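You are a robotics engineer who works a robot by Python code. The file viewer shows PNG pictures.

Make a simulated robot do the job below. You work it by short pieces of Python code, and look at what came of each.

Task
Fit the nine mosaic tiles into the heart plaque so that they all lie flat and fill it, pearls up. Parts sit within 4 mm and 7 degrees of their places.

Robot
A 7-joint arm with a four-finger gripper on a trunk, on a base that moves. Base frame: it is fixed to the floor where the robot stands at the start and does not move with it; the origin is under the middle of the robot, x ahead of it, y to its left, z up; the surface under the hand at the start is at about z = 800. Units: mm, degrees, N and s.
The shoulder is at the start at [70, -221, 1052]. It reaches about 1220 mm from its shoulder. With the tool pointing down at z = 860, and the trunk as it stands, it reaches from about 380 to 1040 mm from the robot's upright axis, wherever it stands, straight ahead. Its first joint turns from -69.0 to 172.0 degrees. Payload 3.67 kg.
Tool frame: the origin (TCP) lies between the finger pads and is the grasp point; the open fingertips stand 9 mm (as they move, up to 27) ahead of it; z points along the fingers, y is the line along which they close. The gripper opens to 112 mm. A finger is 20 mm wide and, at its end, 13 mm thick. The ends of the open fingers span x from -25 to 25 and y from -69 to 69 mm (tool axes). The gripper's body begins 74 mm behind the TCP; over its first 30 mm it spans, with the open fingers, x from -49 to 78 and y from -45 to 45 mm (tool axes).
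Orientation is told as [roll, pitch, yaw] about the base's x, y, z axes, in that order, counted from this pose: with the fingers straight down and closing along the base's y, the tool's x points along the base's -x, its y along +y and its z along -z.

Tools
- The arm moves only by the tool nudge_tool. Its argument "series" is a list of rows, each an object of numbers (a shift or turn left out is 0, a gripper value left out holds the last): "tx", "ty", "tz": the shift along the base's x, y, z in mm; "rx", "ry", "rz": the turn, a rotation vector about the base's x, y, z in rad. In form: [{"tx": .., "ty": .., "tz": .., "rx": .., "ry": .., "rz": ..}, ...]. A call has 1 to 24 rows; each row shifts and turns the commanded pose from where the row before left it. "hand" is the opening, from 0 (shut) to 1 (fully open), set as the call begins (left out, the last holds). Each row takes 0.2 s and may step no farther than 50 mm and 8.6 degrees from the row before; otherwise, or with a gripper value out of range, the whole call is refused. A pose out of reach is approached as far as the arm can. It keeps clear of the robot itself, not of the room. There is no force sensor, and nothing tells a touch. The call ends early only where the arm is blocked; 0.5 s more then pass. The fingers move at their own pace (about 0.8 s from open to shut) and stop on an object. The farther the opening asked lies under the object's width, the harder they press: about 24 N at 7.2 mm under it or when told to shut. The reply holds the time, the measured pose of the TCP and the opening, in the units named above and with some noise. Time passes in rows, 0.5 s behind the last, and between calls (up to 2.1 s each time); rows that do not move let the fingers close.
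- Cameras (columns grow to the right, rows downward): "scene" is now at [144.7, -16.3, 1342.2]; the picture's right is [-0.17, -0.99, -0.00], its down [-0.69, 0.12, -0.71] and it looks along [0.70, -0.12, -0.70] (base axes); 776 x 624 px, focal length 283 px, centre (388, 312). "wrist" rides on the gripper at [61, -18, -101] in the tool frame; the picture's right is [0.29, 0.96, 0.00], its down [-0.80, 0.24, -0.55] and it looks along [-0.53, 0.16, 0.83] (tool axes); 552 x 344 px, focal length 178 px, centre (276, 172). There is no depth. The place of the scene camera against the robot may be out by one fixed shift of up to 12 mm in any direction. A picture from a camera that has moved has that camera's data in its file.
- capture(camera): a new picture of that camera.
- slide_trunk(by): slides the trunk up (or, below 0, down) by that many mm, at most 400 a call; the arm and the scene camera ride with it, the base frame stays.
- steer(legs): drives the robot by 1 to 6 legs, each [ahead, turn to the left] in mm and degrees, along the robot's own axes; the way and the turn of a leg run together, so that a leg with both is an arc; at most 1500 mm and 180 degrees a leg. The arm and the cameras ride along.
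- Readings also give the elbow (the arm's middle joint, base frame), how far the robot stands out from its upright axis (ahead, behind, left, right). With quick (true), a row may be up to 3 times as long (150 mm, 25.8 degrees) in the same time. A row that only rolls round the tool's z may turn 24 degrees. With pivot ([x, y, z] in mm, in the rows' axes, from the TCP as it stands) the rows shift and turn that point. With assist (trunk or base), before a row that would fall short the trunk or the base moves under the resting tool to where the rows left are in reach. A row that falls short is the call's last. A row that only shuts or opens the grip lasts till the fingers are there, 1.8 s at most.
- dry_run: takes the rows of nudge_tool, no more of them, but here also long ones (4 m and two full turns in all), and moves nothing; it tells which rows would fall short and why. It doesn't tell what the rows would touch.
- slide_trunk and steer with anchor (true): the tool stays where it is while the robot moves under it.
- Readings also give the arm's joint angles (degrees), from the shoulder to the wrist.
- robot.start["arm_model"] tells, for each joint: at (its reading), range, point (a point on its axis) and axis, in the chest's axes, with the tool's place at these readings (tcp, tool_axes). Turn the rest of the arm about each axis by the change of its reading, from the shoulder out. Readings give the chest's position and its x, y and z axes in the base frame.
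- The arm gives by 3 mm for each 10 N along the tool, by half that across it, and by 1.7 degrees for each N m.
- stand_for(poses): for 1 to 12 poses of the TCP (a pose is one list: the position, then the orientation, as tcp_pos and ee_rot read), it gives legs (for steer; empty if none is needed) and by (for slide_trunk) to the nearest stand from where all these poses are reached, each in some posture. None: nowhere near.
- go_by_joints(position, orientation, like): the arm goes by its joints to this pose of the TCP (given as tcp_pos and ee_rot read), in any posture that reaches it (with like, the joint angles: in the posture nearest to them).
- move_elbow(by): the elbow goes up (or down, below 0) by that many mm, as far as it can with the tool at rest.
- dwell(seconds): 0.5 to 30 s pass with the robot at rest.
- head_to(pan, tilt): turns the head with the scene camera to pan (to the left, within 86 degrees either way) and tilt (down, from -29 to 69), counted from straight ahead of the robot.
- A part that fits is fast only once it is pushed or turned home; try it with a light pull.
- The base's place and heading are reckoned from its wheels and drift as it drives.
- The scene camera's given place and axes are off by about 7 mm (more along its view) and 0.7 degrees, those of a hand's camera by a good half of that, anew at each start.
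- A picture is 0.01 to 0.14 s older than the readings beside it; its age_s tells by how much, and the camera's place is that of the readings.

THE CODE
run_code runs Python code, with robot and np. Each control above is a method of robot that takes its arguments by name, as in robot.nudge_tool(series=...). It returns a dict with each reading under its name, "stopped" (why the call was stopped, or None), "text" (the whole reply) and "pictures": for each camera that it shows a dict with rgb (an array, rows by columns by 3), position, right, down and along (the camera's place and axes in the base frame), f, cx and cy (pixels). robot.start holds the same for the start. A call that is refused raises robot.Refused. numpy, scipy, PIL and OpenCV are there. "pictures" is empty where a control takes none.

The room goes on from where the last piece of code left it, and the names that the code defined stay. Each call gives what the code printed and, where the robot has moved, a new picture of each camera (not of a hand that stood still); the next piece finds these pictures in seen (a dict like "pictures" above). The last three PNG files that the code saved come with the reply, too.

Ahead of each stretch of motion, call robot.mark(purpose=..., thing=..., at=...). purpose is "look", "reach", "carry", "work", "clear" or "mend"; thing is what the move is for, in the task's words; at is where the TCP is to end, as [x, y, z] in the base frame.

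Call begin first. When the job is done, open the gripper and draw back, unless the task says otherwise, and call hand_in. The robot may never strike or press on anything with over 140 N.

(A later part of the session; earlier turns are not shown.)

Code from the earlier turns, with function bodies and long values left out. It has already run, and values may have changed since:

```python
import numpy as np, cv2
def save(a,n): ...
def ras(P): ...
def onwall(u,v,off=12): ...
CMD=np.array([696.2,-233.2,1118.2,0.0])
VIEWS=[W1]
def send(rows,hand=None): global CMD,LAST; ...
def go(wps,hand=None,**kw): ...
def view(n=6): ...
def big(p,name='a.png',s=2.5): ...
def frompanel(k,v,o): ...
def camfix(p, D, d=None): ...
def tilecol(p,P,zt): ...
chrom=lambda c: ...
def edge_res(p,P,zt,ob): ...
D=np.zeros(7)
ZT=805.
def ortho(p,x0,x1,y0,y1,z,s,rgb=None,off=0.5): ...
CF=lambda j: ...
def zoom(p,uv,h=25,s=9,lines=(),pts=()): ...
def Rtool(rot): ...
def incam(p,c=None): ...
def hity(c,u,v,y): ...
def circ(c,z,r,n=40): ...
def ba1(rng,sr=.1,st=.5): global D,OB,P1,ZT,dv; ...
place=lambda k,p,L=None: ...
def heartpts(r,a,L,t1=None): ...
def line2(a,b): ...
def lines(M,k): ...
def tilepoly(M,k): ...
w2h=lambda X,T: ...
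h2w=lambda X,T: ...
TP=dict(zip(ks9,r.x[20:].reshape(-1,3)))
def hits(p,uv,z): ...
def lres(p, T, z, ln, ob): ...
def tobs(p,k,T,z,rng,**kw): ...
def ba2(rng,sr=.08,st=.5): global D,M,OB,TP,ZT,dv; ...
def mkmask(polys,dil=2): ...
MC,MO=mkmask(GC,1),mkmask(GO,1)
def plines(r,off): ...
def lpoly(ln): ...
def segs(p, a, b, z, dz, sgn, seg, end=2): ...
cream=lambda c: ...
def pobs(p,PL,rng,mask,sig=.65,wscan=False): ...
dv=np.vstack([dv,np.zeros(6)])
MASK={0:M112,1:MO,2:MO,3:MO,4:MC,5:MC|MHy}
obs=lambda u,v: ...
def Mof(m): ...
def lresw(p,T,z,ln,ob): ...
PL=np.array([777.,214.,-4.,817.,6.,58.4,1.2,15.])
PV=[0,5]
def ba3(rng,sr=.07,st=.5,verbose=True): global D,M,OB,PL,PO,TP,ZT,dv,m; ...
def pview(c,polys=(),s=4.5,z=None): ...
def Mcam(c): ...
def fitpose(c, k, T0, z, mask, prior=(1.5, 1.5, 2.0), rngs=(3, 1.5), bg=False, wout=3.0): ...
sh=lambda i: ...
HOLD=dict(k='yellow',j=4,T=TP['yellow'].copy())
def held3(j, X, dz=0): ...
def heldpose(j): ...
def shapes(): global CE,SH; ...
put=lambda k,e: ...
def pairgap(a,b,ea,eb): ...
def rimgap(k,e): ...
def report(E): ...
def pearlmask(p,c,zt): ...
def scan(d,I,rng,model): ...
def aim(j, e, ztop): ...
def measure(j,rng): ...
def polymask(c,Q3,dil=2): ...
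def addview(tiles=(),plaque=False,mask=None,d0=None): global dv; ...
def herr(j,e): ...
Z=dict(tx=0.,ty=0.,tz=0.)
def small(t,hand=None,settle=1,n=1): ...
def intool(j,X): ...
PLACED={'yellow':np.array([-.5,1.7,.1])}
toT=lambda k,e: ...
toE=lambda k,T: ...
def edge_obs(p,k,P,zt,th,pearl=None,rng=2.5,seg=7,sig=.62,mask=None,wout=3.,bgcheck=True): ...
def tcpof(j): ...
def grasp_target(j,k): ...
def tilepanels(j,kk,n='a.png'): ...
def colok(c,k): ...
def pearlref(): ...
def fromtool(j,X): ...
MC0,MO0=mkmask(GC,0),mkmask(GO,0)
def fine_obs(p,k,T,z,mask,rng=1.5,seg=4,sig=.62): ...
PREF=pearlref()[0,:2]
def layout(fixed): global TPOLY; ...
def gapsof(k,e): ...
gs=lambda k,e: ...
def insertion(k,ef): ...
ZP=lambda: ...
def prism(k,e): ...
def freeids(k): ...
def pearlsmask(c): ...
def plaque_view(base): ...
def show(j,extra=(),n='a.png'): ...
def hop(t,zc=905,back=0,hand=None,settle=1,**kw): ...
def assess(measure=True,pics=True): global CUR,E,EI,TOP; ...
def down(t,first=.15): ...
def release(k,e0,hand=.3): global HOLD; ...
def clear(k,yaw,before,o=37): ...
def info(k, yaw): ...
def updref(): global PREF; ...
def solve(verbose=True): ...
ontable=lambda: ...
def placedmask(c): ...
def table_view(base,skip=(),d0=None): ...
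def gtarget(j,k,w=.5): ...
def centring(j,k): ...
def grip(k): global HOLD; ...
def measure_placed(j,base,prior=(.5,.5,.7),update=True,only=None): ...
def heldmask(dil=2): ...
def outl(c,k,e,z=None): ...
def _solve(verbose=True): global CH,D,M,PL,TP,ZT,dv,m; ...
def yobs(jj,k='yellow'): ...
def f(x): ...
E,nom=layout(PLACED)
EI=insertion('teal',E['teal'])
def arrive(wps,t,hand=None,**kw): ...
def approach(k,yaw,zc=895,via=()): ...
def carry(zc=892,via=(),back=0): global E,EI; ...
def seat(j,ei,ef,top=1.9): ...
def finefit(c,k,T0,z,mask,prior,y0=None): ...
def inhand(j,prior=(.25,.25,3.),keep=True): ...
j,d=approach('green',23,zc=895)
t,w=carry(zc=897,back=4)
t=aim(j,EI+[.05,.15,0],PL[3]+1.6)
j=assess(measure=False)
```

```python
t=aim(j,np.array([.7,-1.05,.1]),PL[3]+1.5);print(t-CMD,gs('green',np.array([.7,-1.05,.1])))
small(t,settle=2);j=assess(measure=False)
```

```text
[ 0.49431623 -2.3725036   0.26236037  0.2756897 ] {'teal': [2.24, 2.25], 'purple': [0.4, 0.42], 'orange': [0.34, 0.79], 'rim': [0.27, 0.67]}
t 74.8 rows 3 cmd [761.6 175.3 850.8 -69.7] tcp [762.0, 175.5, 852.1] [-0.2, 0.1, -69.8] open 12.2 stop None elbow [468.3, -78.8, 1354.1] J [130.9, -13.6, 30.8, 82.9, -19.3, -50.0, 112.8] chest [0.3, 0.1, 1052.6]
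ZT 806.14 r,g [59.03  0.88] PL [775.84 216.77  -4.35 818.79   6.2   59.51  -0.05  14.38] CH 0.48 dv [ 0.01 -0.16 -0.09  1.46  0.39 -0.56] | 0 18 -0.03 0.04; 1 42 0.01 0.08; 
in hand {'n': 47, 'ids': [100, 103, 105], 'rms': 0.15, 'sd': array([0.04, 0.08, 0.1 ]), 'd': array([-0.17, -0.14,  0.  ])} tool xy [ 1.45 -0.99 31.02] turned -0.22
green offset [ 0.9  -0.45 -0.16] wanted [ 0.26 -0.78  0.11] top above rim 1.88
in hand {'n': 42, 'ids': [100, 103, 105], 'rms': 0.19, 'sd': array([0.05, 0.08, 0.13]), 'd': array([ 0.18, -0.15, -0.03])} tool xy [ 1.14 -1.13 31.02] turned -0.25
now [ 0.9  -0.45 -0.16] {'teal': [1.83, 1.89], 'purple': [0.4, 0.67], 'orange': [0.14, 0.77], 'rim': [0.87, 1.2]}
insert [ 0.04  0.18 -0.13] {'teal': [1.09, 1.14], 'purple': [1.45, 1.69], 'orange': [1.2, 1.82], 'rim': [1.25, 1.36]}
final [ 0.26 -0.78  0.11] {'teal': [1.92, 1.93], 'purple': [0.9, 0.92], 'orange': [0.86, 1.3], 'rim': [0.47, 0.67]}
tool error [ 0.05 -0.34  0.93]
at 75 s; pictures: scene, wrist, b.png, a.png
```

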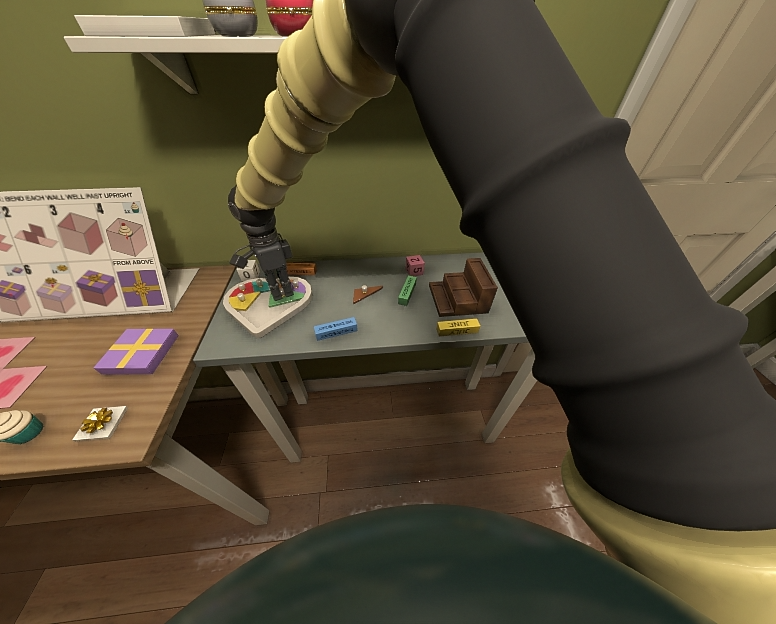

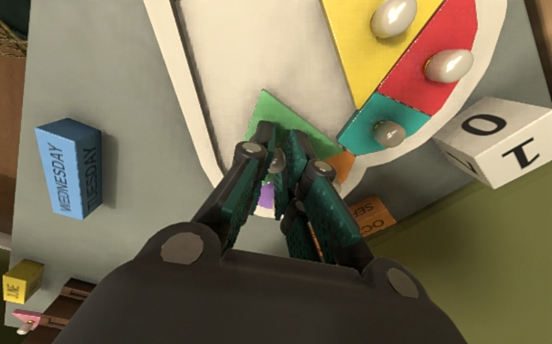

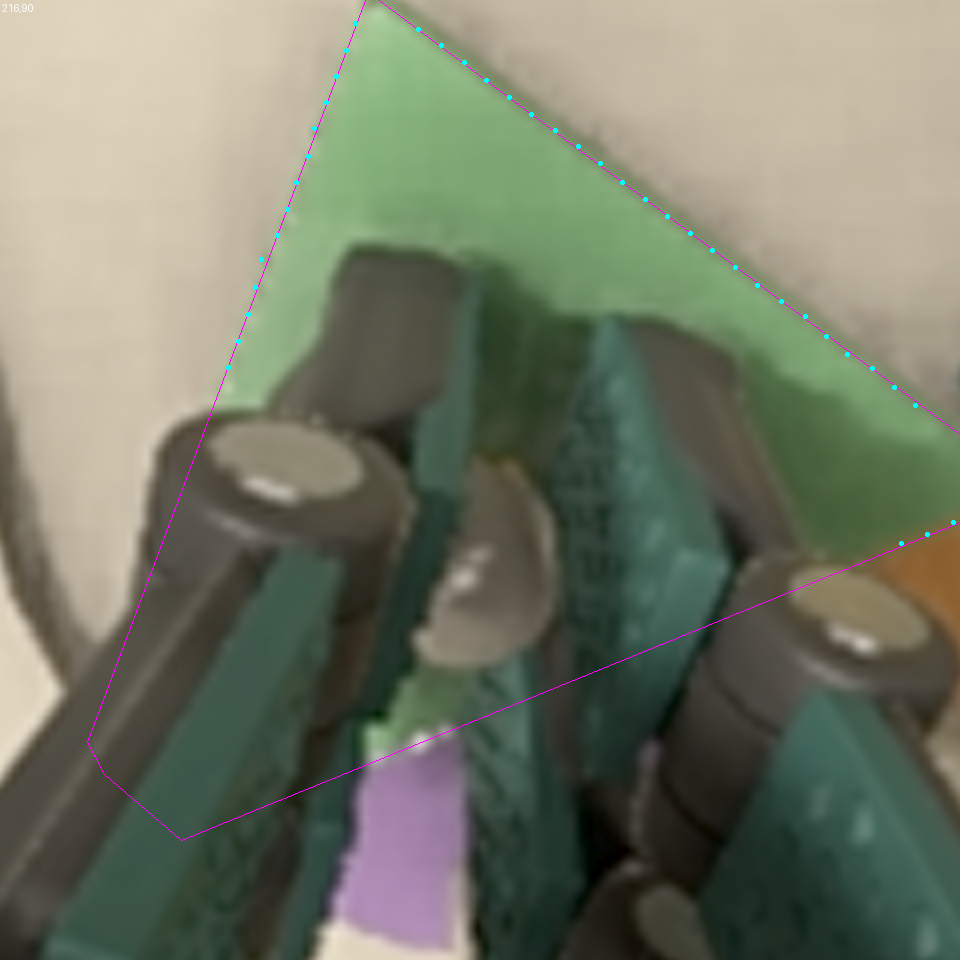

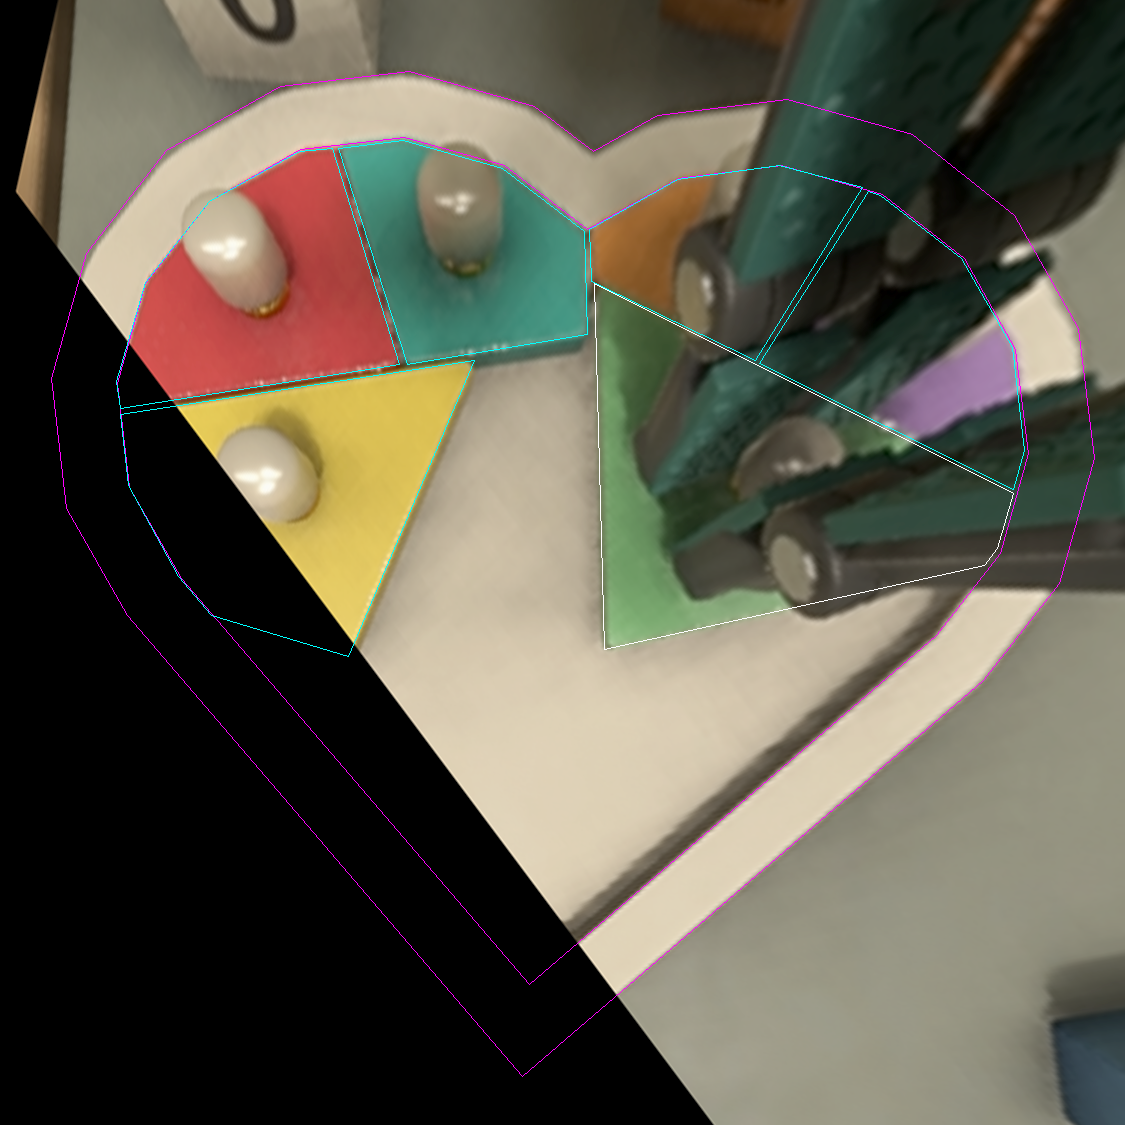

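```python
small(CMD+[-.1,-.45,-.7,.1],settle=1)
j=release('green',CUR+[-.05,-.4,0],hand=.33)
pts=measure_placed(j,MO0,only=['green','teal']);show(j)
j,d=approach('brown',-10,zc=890)
```

```text
t 75.3 rows 2 cmd [761.5 174.8 850.1 -69.6] tcp [762.0, 175.5, 852.0] [-0.1, 0.1, -69.8] open 12.2 stop None elbow [468.3, -78.8, 1354.1] J [130.9, -13.5, 30.8, 83.0, -19.3, -49.9, 112.8] chest [0.3, 0.2, 1052.6]
t 76.0 rows 1 cmd [761.5 174.8 850.1 -69.6] tcp [760.6, 173.8, 850.2] [-0.1, 0.1, -69.2] open 37.0 stop None elbow [469.3, -83.4, 1356.0] J [130.8, -13.4, 30.8, 83.1, -19.4, -49.9, 112.3] chest [0.3, 0.1, 1052.6]
ZT 806.11 r,g [59.03  0.87] PL [775.88 216.75  -4.35 818.79   6.2   59.5   -0.05  14.4 ] CH 0.5 dv [ 0.02 -0.01 -0.01 -1.02 -0.03 -0.11] | 0 15 -0.04 0.04; 1 45 0.01 0.08; 
  placed green [ 1.07 -0.95 -0.26] change [ 0.22 -0.1  -0.1 ] n 22 [100, 105] rms 0.2
  placed teal [0.17 0.39 0.13] change [ 0.05  0.01 -0.01] n 4 [101] rms 0.03
t 79.3 rows 14 cmd [756.  -42.5 836.4 -10. ] tcp [756.2, -42.9, 837.2] [-0.2, 0.0, -9.9] open 37.0 stop None elbow [485.6, -305.6, 1357.6] J [129.8, 11.4, 33.0, 98.4, -44.5, -48.8, 58.0] chest [0.3, -0.3, 1052.5]
ZT 806.18 r,g [59.02  0.86] PL [775.86 216.76  -4.35 818.78   6.2   59.5   -0.05  14.4 ] CH 0.5 dv [ 0.01  0.    0.    0.72  0.47 -1.06] | brown 5 0.04 0.02; 
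pearl off centre (base) [-0.65  0.81] tile below tcp 32.32
at 79 s; pictures: scene, wrist, a.png
```

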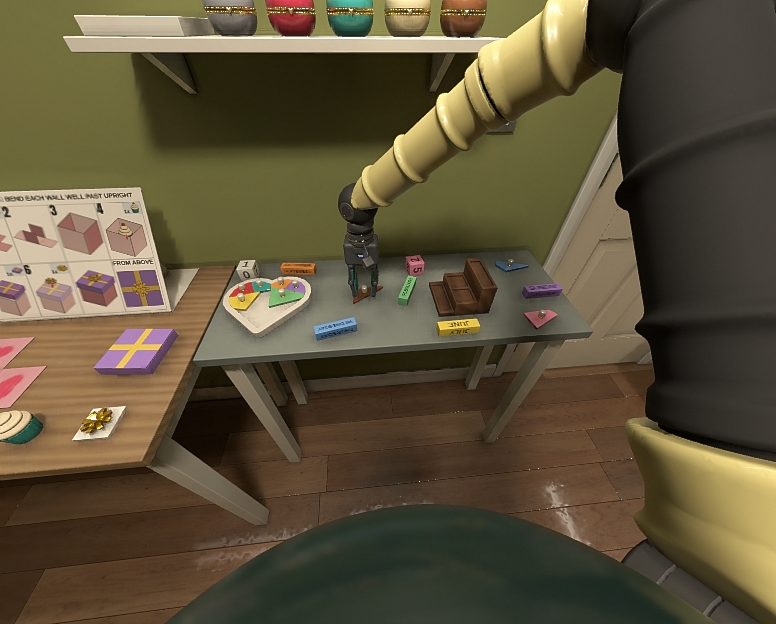

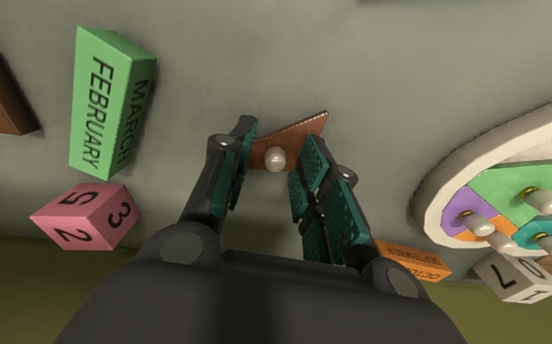

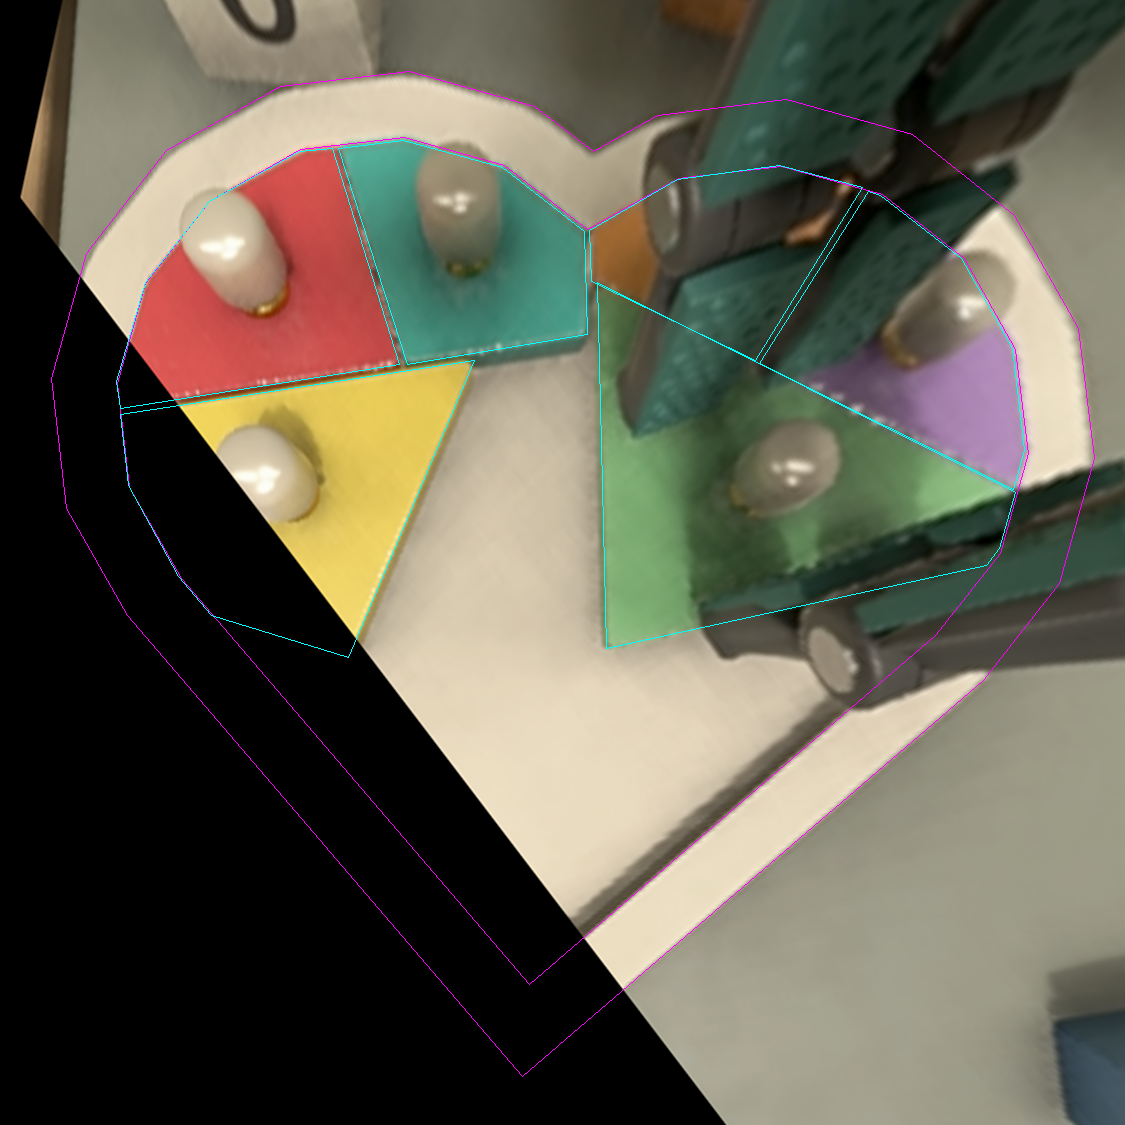

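```python
PV.append(j);MASK[j]=MO|placedmask(CF(j));measure(j,2.5);solve();centring(j,'brown')
def table_view(base,skip=(),d0=None,plaque=False):
    view();c=camfix(VIEWS[-1],D);return addview(tiles=[k for k in ontable() if k not in skip],plaque=plaque,mask=base|placedmask(c),d0=d0)
def grip(k,plaque=False):
    global HOLD
    j0=len(dv)-1;send([Z],hand=0.);W=h2w(SH[k],TP[k])
    j=table_view(MC|polymask(CF(j0),np.c_[W,np.full(len(W),ZT)],4),skip=[k],d0=dv[j0].copy(),plaque=plaque)
    HOLD=dict(k=k,j=j,T=TP[k].copy());inhand(j);save(inhand(j),'a.png');print('camera moved',np.round(CF(j)['position']-CF(j0)['position'],2),PREF);return j
j=grip('brown',True)
```

```text
ZT 806.11 r,g [59.03  0.87] PL [775.86 216.75  -4.35 818.85   6.2   59.49  -0.05  14.4 ] CH 0.5 dv [ 0.02  0.07 -0.02  1.    0.57 -1.33] | brown 5 0.0 0.01; 1 15 0.0 0.07; 
pearl off centre (base) [-0.77  0.74] tile below tcp 32.03
t 80.7 rows 1 cmd [756.  -42.5 836.4 -10. ] tcp [755.1, -43.2, 839.3] [-0.1, -0.1, -9.9] open 11.6 stop None elbow [483.8, -304.1, 1354.5] J [129.9, 11.5, 33.0, 98.6, -44.5, -48.7, 58.0] chest [0.2, -0.3, 1052.5]
ZT 806.11 r,g [59.02  0.87] PL [775.85 216.75  -4.35 818.87   6.2   59.49  -0.05  14.4 ] CH 0.5 dv [ 0.02  0.08 -0.03  0.15  0.08 -0.49] | 1 16 0.0 0.07; 
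in hand {'n': 25, 'ids': [9, 10, 100, 105], 'rms': 0.14, 'sd': array([0.14, 0.11, 0.15]), 'd': array([-0.05,  0.19, -0.49])} tool xy [ 1.33 -0.78 32.35] turned -0.49
in hand {'n': 25, 'ids': [9, 10, 100, 105], 'rms': 0.13, 'sd': array([0.14, 0.11, 0.15]), 'd': array([-0.05,  0.18,  0.  ])} tool xy [ 1.33 -0.78 32.35] turned -0.49
camera moved [-0.42 -0.5   0.34] [ 1.24169623 -0.95359347]
at 81 s; pictures: scene, wrist, a.png
```

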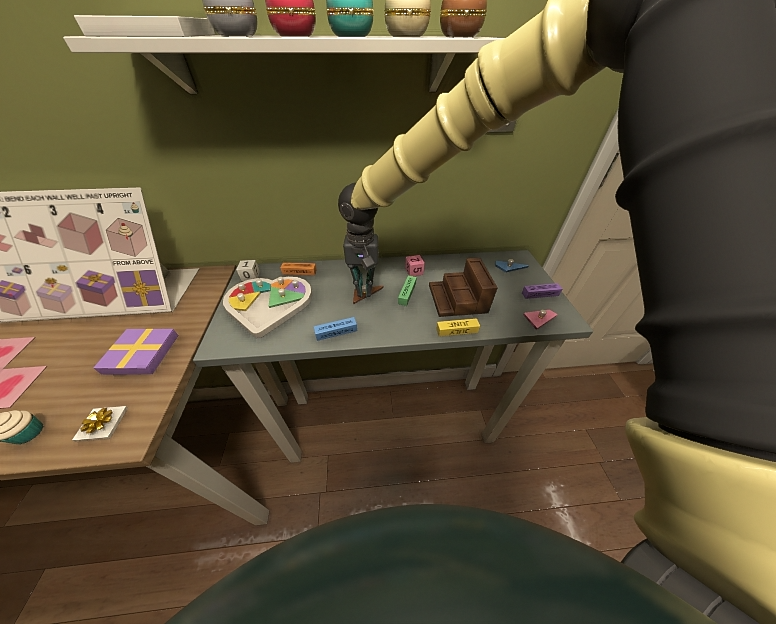

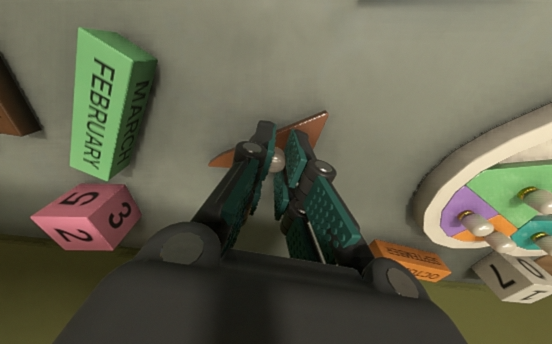

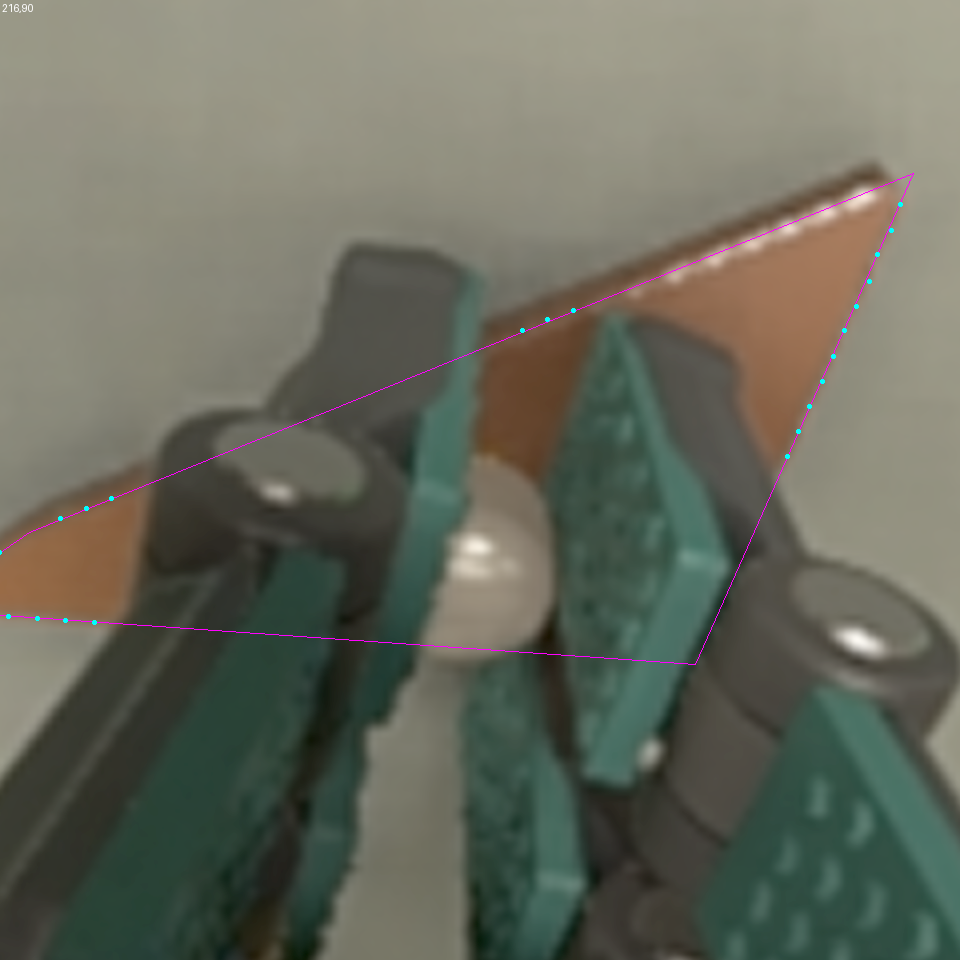

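```python
BIAS=np.array([0,.7,1.0])
t,w=carry(zc=892);arrive(w,t,vmax=40,amax=14,rr=28)
j=assess()
```

```text
target [711.1 182.3 860.3   0.9] {'green': [1.67, 1.89], 'rim': [1.74, 2.09]}
t 83.5 rows 13 cmd [711.1 182.3 860.3   0.9] tcp [710.8, 182.3, 862.0] [0.2, 0.1, 0.8] open 11.6 stop None elbow [493.5, -155.1, 1349.2] J [127.9, -4.6, 44.2, 90.2, -40.0, -52.8, 59.6] chest [0.3, -0.8, 1053.5]
ZT 806.11 r,g [59.02  0.86] PL [775.85 216.76  -4.35 818.89   6.2   59.47  -0.05  14.42] CH 0.53 dv [-0.11  0.09  0.06 -0.46 -0.38  0.68] | 0 10 -0.08 0.04; 1 39 0.02 0.12; 
  placed yellow [ 0.04  1.47 -0.52] change [0.36 0.07 0.  ] n 6 [106, 107] rms 0.09
in hand {'n': 25, 'ids': [9, 10, 100, 105], 'rms': 0.13, 'sd': array([0.14, 0.11, 0.15]), 'd': array([-0.05,  0.19,  0.  ])} tool xy [ 1.34 -0.8  32.36] turned -0.49
brown offset [-0.81  1.99 -0.15] wanted [ 0.8  -1.33  0.11] top above rim 11.03
in hand {'n': 19, 'ids': [9, 100, 105], 'rms': 0.14, 'sd': array([0.15, 0.14, 0.2 ]), 'd': array([ 0.07,  0.01, -0.1 ])} tool xy [ 1.18 -0.96 32.36] turned -0.59
now [-0.81  1.99 -0.15] {'green': [1.77, 1.93], 'rim': [1.77, 2.18]}
insert [-0.67  1.75 -0.11] {'green': [1.66, 1.88], 'rim': [1.73, 2.09]}
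final [ 0.8  -1.33  0.11] {'green': [0.92, 1.47], 'rim': [0.5, 0.77]}
tool error [-0.06  0.93  1.96]
at 84 s; pictures: scene, wrist, b.png, a.png
```

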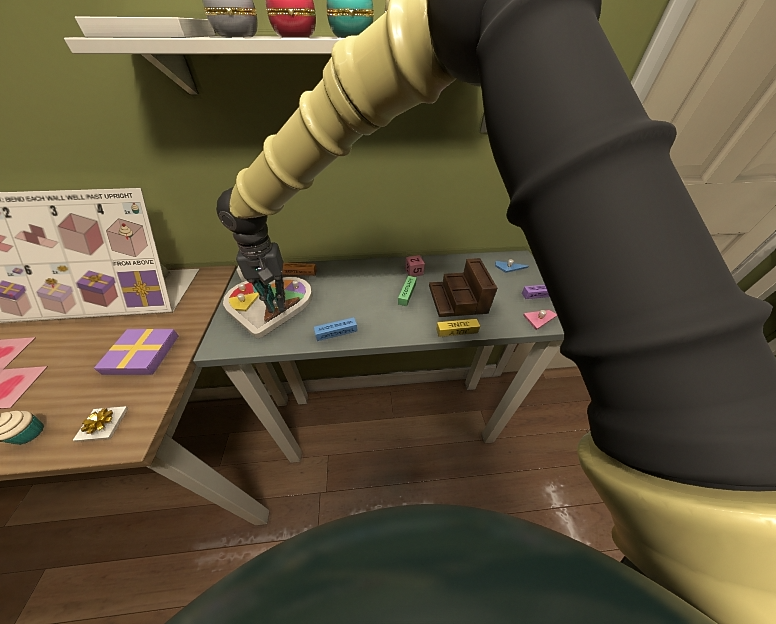

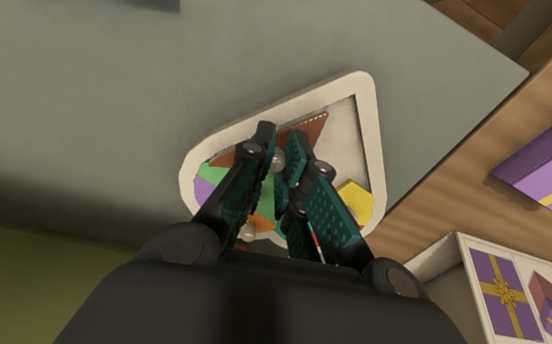

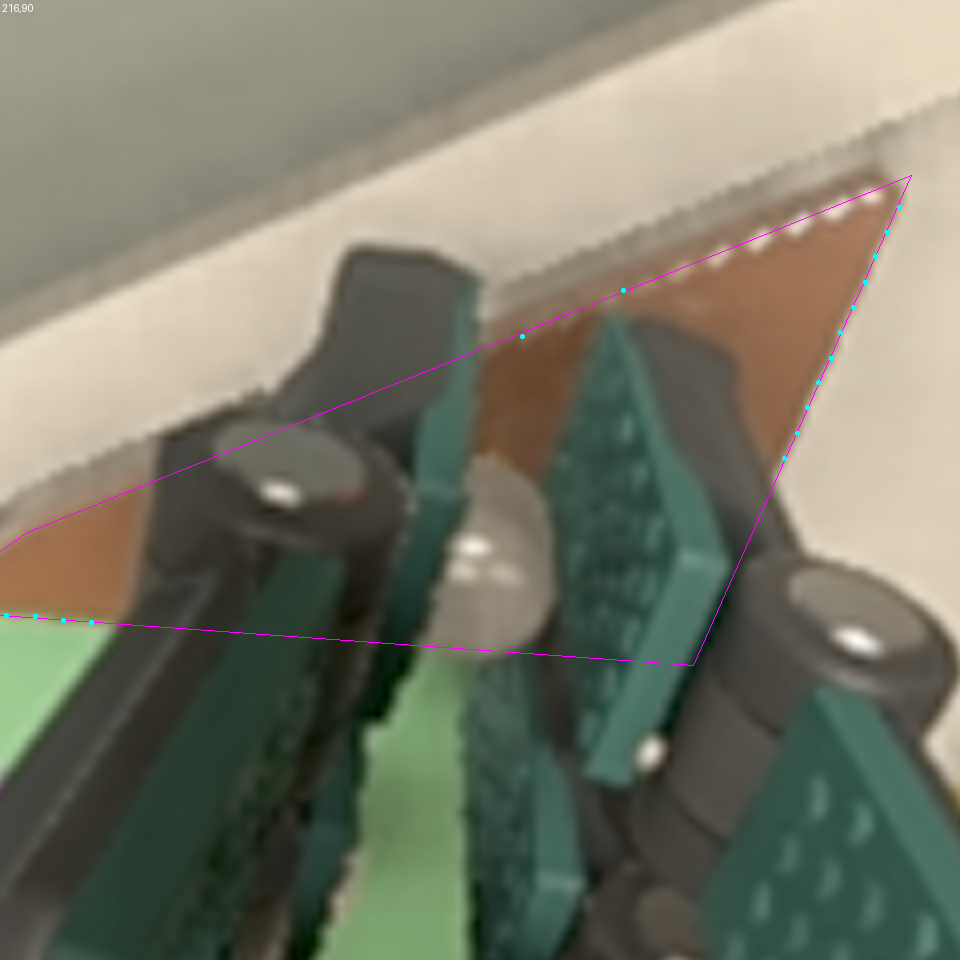

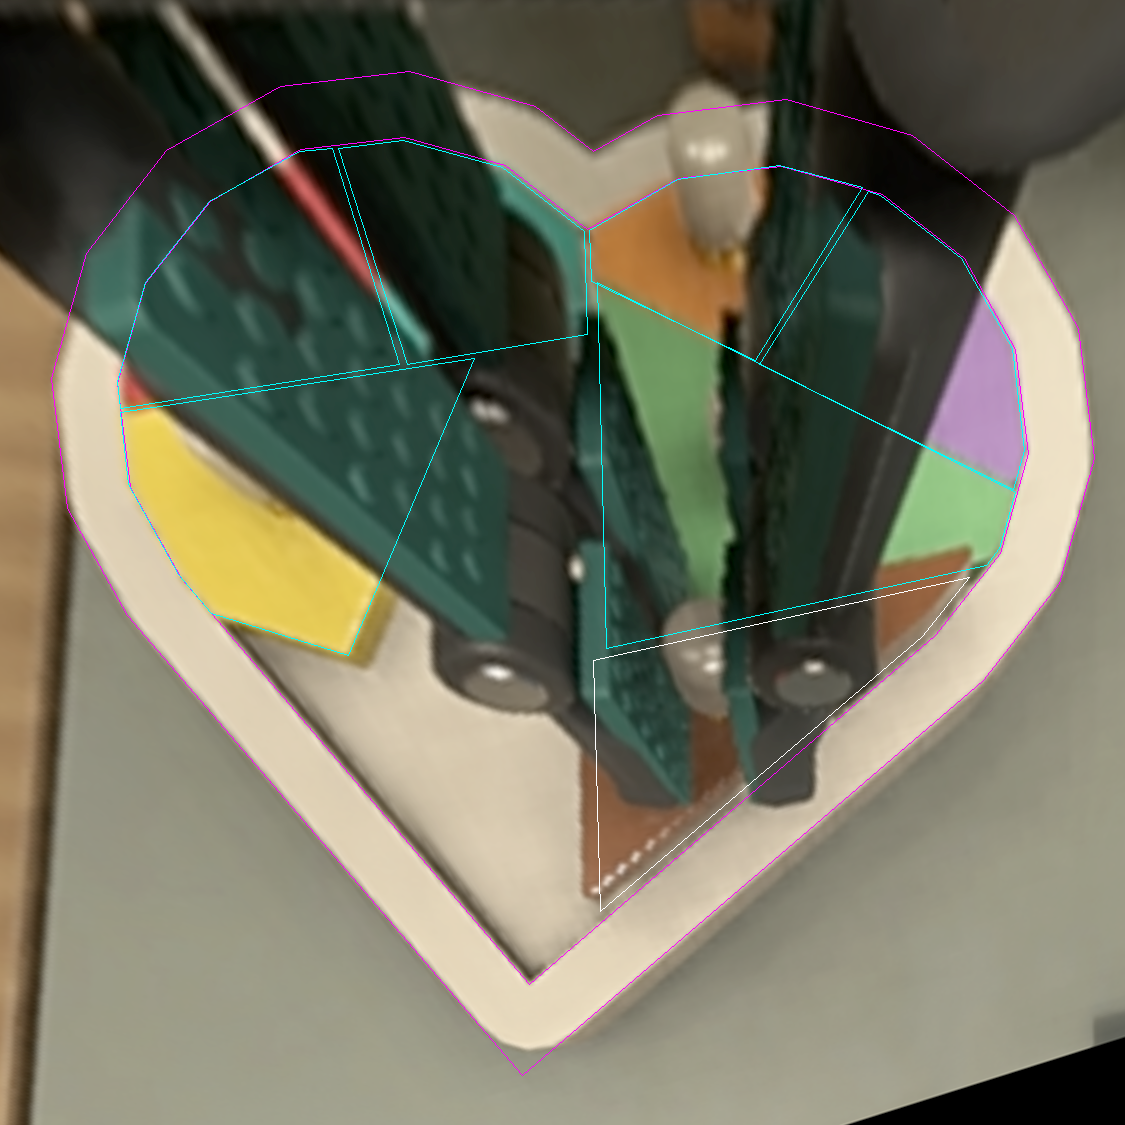

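```python
seat(j,np.array([-.7,1.9,-.1]),E['brown']+[.1,-.1,-.1],top=1.5);j=assess(measure=False)
```

```text
t 84.8 rows 6 cmd [712.6 178.7 850.8   1. ] tcp [712.7, 178.8, 851.2] [0.2, 0.1, 0.9] open 11.6 stop None elbow [496.3, -155.9, 1348.5] J [127.4, -4.6, 43.6, 90.4, -40.2, -52.0, 59.4] chest [0.3, -0.5, 1053.5]
ZT 806.11 r,g [59.02  0.86] PL [775.83 216.75  -4.35 818.93   6.2   59.46  -0.04  14.44] CH 0.56 dv [-0.23  0.1   0.09  0.28  0.85 -0.62] | 0 10 -0.08 0.05; 1 37 0.03 0.11; 
in hand {'n': 25, 'ids': [9, 10, 100, 105], 'rms': 0.13, 'sd': array([0.14, 0.11, 0.15]), 'd': array([-0.04,  0.2 ,  0.01])} tool xy [ 1.33 -0.77 32.39] turned -0.49
brown offset [ 0.89 -1.4  -0.05] wanted [ 0.8  -1.32  0.11] top above rim 1.62
in hand {'n': 30, 'ids': [9, 10, 100, 105], 'rms': 0.42, 'sd': array([0.15, 0.11, 0.15]), 'd': array([0.93, 0.32, 0.76])} tool xy [ 0.39 -0.49 32.39] turned 0.28
now [ 0.89 -1.4  -0.05] {'green': [1.01, 1.32], 'rim': [0.36, 0.73]}
insert [-0.67  1.77 -0.11] {'green': [1.66, 1.88], 'rim': [1.73, 2.09]}
final [ 0.8  -1.32  0.11] {'green': [0.91, 1.46], 'rim': [0.5, 0.76]}
tool error [-0.07  0.92  2.15]
at 85 s; pictures: scene, wrist, b.png, a.png
```

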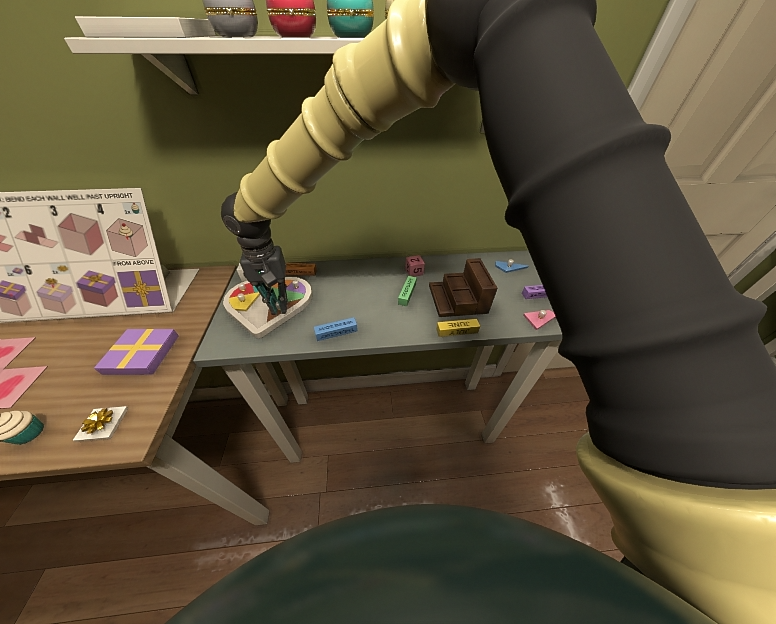

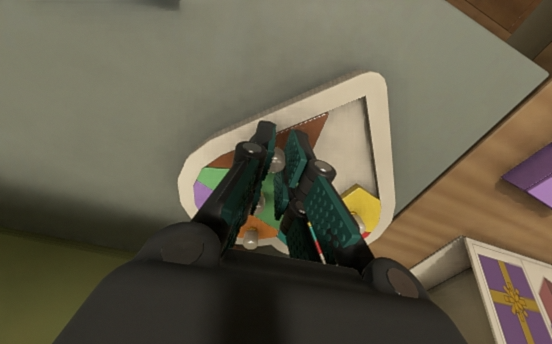

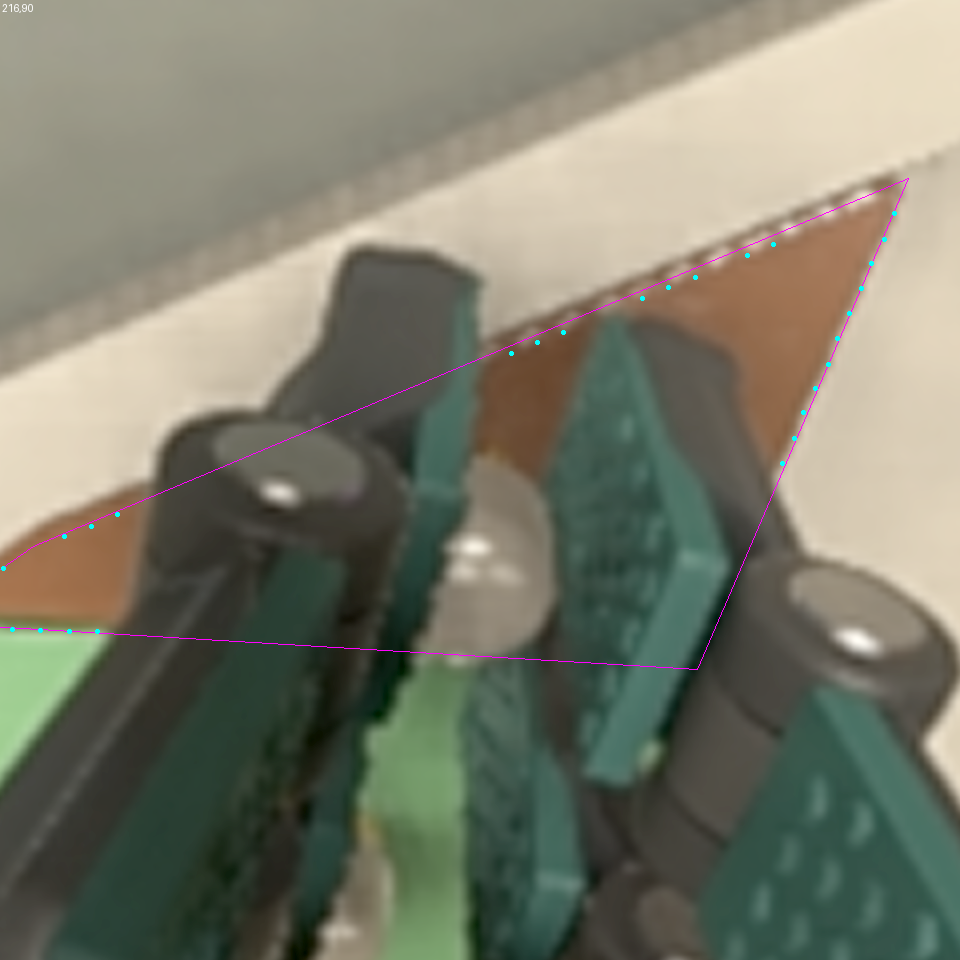

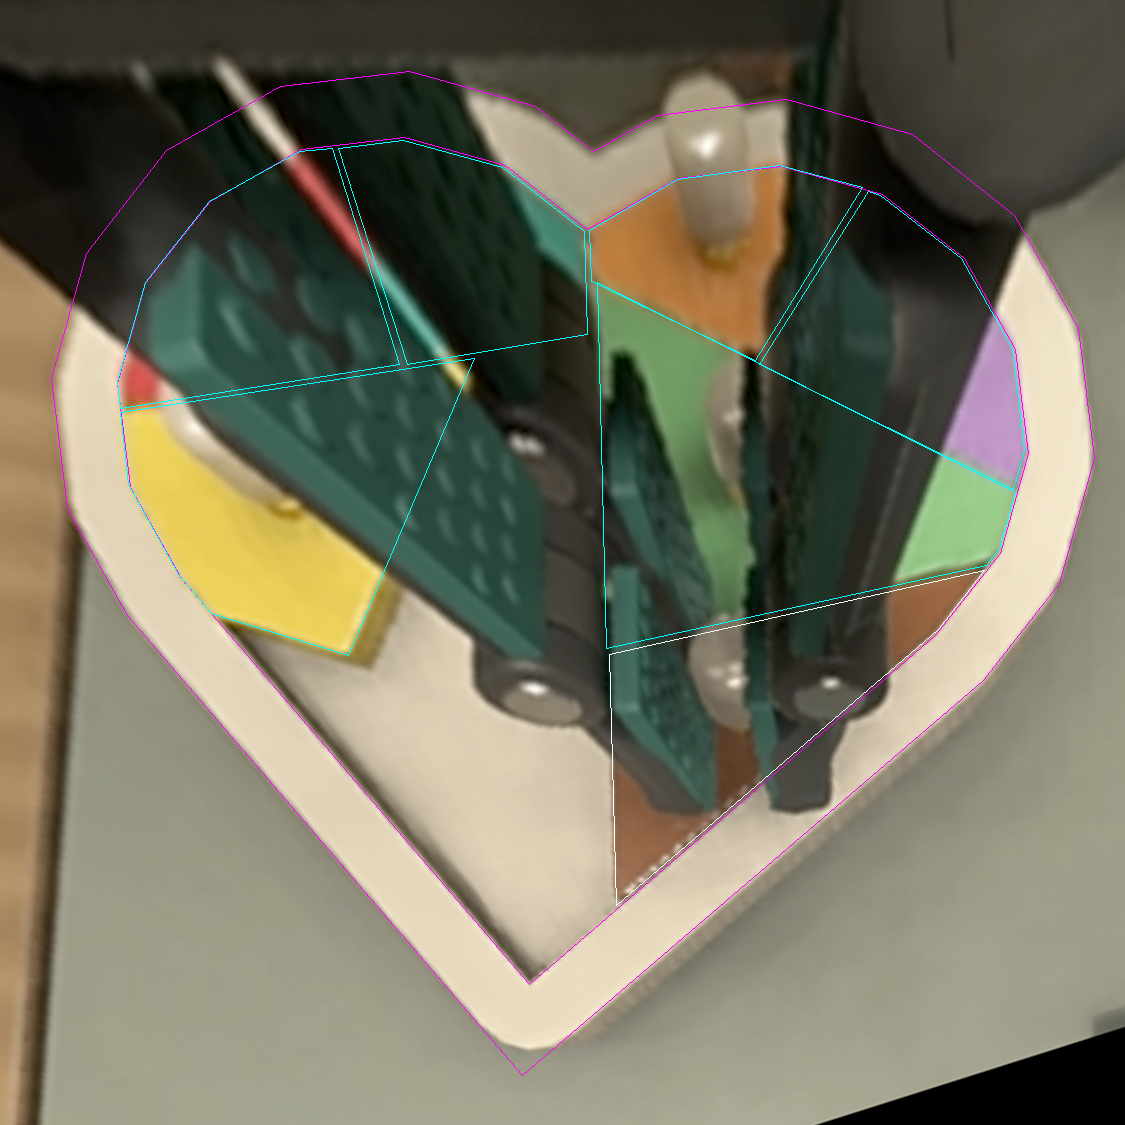

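```python
j=release('brown',CUR,hand=.33)
pts=measure_placed(j,MO0,only=['brown','green']);show(j)
c=h2w(CE['blue'],TP['blue']);d=np.r_[c,837]-CMD[:3];d2=np.r_[h2w(CE['blue'],PL[:3]),850]-np.r_[c,837]
print(robot.dry_run(series=[dict(tz=85.),dict(tx=d[0],ty=d[1],rz=np.radians(-45-CMD[3])),dict(tz=d[2]-85),dict(tz=98.),dict(tx=d2[0],ty=d2[1],rz=np.radians(155)),dict(tz=d2[2]-98)])['text'])
j,d=approach('blue',-45,zc=930)
```

```text
t 85.6 rows 1 cmd [712.6 178.7 850.8   1. ] tcp [712.6, 178.2, 851.6] [0.2, 0.0, 0.9] open 37.0 stop None elbow [497.9, -153.6, 1345.4] J [127.5, -4.5, 43.5, 90.5, -40.3, -51.9, 59.4] chest [0.3, -0.8, 1053.5]
ZT 806.12 r,g [59.02  0.86] PL [775.79 216.75  -4.35 818.95   6.2   59.45  -0.04  14.46] CH 0.58 dv [-0.19  0.11  0.03  0.72  0.72  0.2 ] | 0 10 -0.07 0.04; 1 33 0.04 0.11; 
  placed brown [ 0.91 -1.52 -0.01] change [ 0.01 -0.12  0.04] n 5 [100] rms 0.07
  placed green [ 1.04 -0.55  0.18] change [-0.03  0.4   0.44] n 3 [100] rms 0.18
every row is in reach
t 90.9 rows 24 cmd [ 808.7 -505.6  841.4  -45. ] tcp [807.9, -504.7, 842.6] [-0.1, 0.0, -44.6] open 37.0 stop None elbow [394.6, -541.1, 1306.3] J [133.3, 38.9, 13.9, 84.5, -45.3, -56.8, 53.3] chest [1.2, -0.7, 1051.1]
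t 91.6 rows 2 cmd [ 808.7 -505.6  836.4  -45. ] tcp [808.2, -505.9, 838.3] [-0.1, 0.0, -44.6] open 37.0 stop None elbow [395.8, -539.7, 1302.8] J [132.9, 38.9, 13.9, 84.4, -45.3, -56.4, 53.3] chest [1.3, -0.7, 1051.1]
ZT 806.1 r,g [58.99  0.85] PL [775.8  216.73  -4.34 818.94   6.2   59.44  -0.04  14.46] CH 0.58 dv [-0.03  0.01  0.01 -0.8  -0.44  0.58] | blue 8 -0.01 0.09; 
pearl off centre (base) [0.98 1.18] tile below tcp 32.73
at 92 s; pictures: scene, wrist, a.png
```

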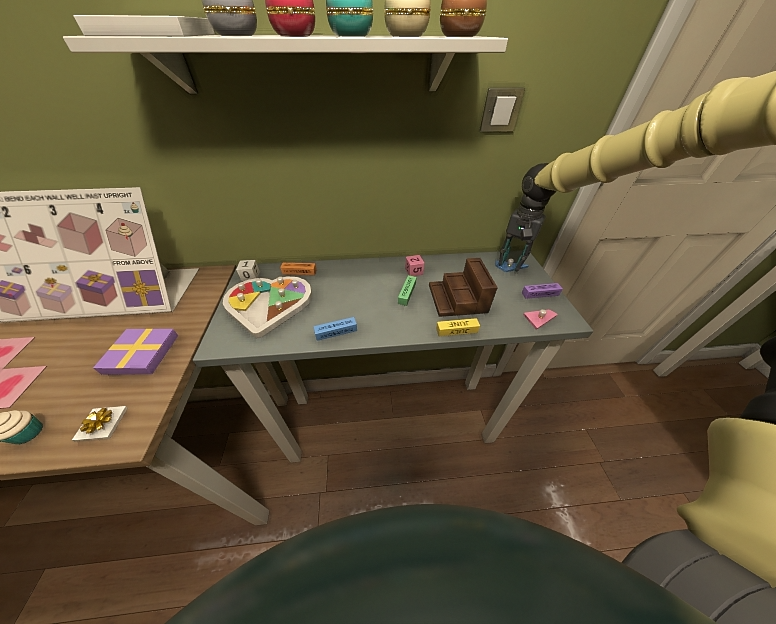

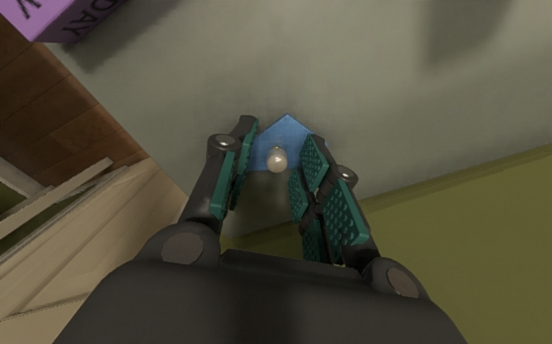

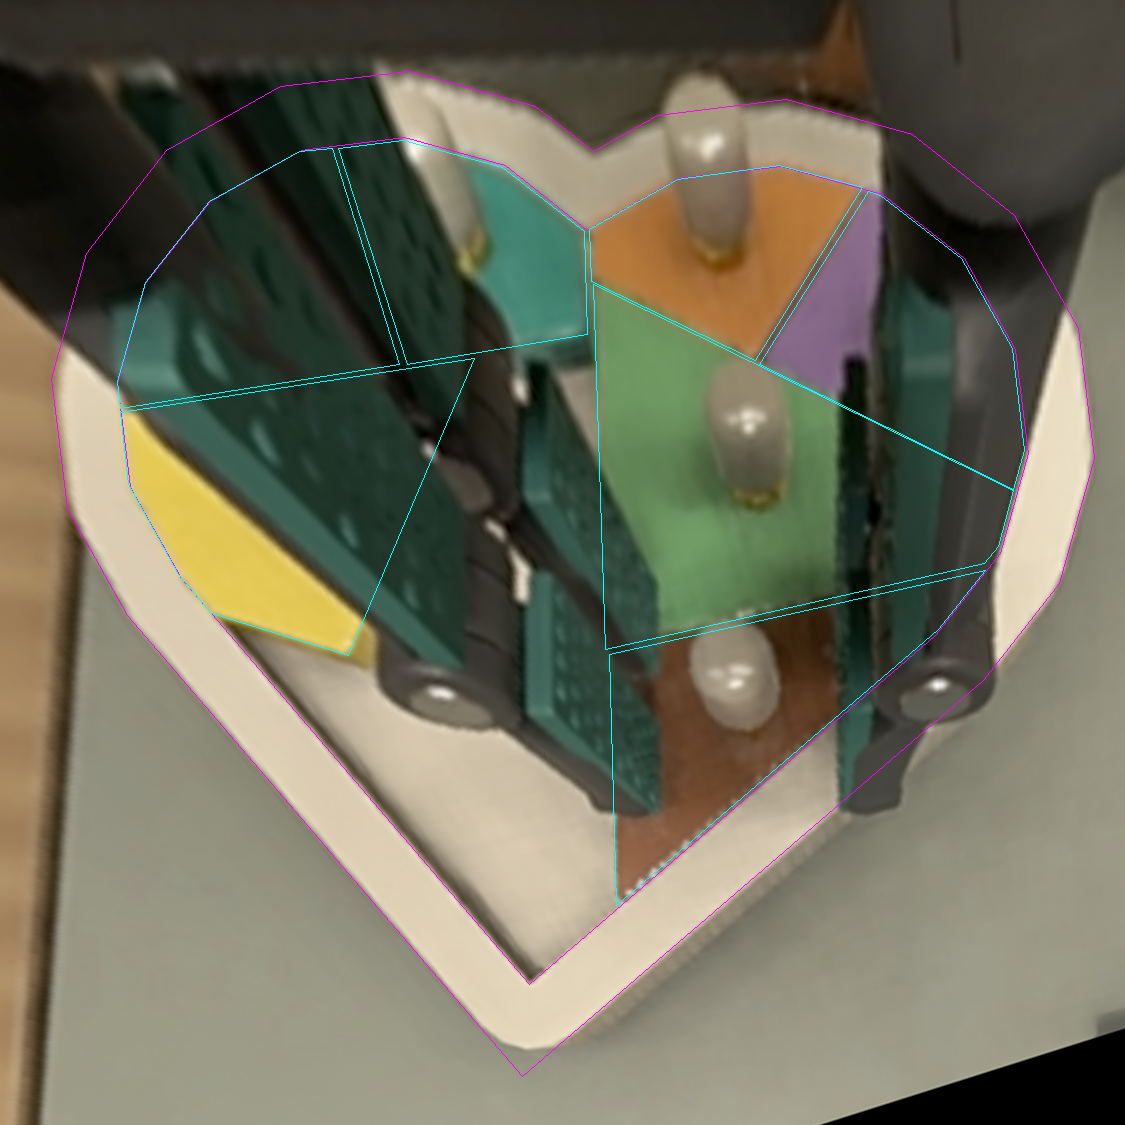

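```python
PLACED['green']=np.array([1.06,-.85,-.1])
small(CMD+[d[0]*.8,d[1]*.8,-1.0,0],settle=2);j=table_view(MO);d=centring(j,'blue')
j=grip('blue')
```

```text
t 92.3 rows 3 cmd [ 809.5 -504.7  835.4  -45. ] tcp [808.2, -505.5, 837.1] [-0.1, 0.0, -44.6] open 37.0 stop None elbow [396.0, -538.5, 1304.3] J [132.7, 38.8, 13.9, 84.3, -45.2, -56.3, 53.3] chest [1.3, -0.8, 1051.1]
ZT 806.03 r,g [59.    0.85] PL [775.79 216.72  -4.33 818.91   6.2   59.45  -0.04  14.47] CH 0.58 dv [ 0.    0.    0.01 -0.62  0.41  0.68] | blue 7 -0.02 0.05; 
pearl off centre (base) [-0.02  0.42] tile below tcp 31.78
t 93.1 rows 1 cmd [ 809.5 -504.7  835.4  -45. ] tcp [807.4, -504.6, 837.1] [0.0, 0.1, -45.0] open 11.8 stop None elbow [396.0, -538.5, 1304.3] J [132.7, 38.8, 13.8, 84.4, -45.1, -56.3, 53.5] chest [1.3, -0.9, 1051.1]
ZT 806.03 r,g [59.    0.85] PL [775.79 216.72  -4.33 818.91   6.2   59.45  -0.04  14.47] CH 0.58 dv [ 0.  0.  0.  0.  0. -0.] | 
in hand {'n': 30, 'ids': [8, 9, 100, 106], 'rms': 0.13, 'sd': array([0.08, 0.07, 0.12]), 'd': array([-0.12, -0.27, -1.03])} tool xy [ 1.14 -1.28 30.59] turned -1.03
in hand {'n': 30, 'ids': [8, 9, 100, 106], 'rms': 0.13, 'sd': array([0.08, 0.07, 0.12]), 'd': array([-0.12, -0.27,  0.  ])} tool xy [ 1.14 -1.28 30.59] turned -1.03
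camera moved [ 0.23 -0.3  -1.18] [ 1.24462589 -1.00586244]
at 93 s; pictures: scene, wrist, a.png
```

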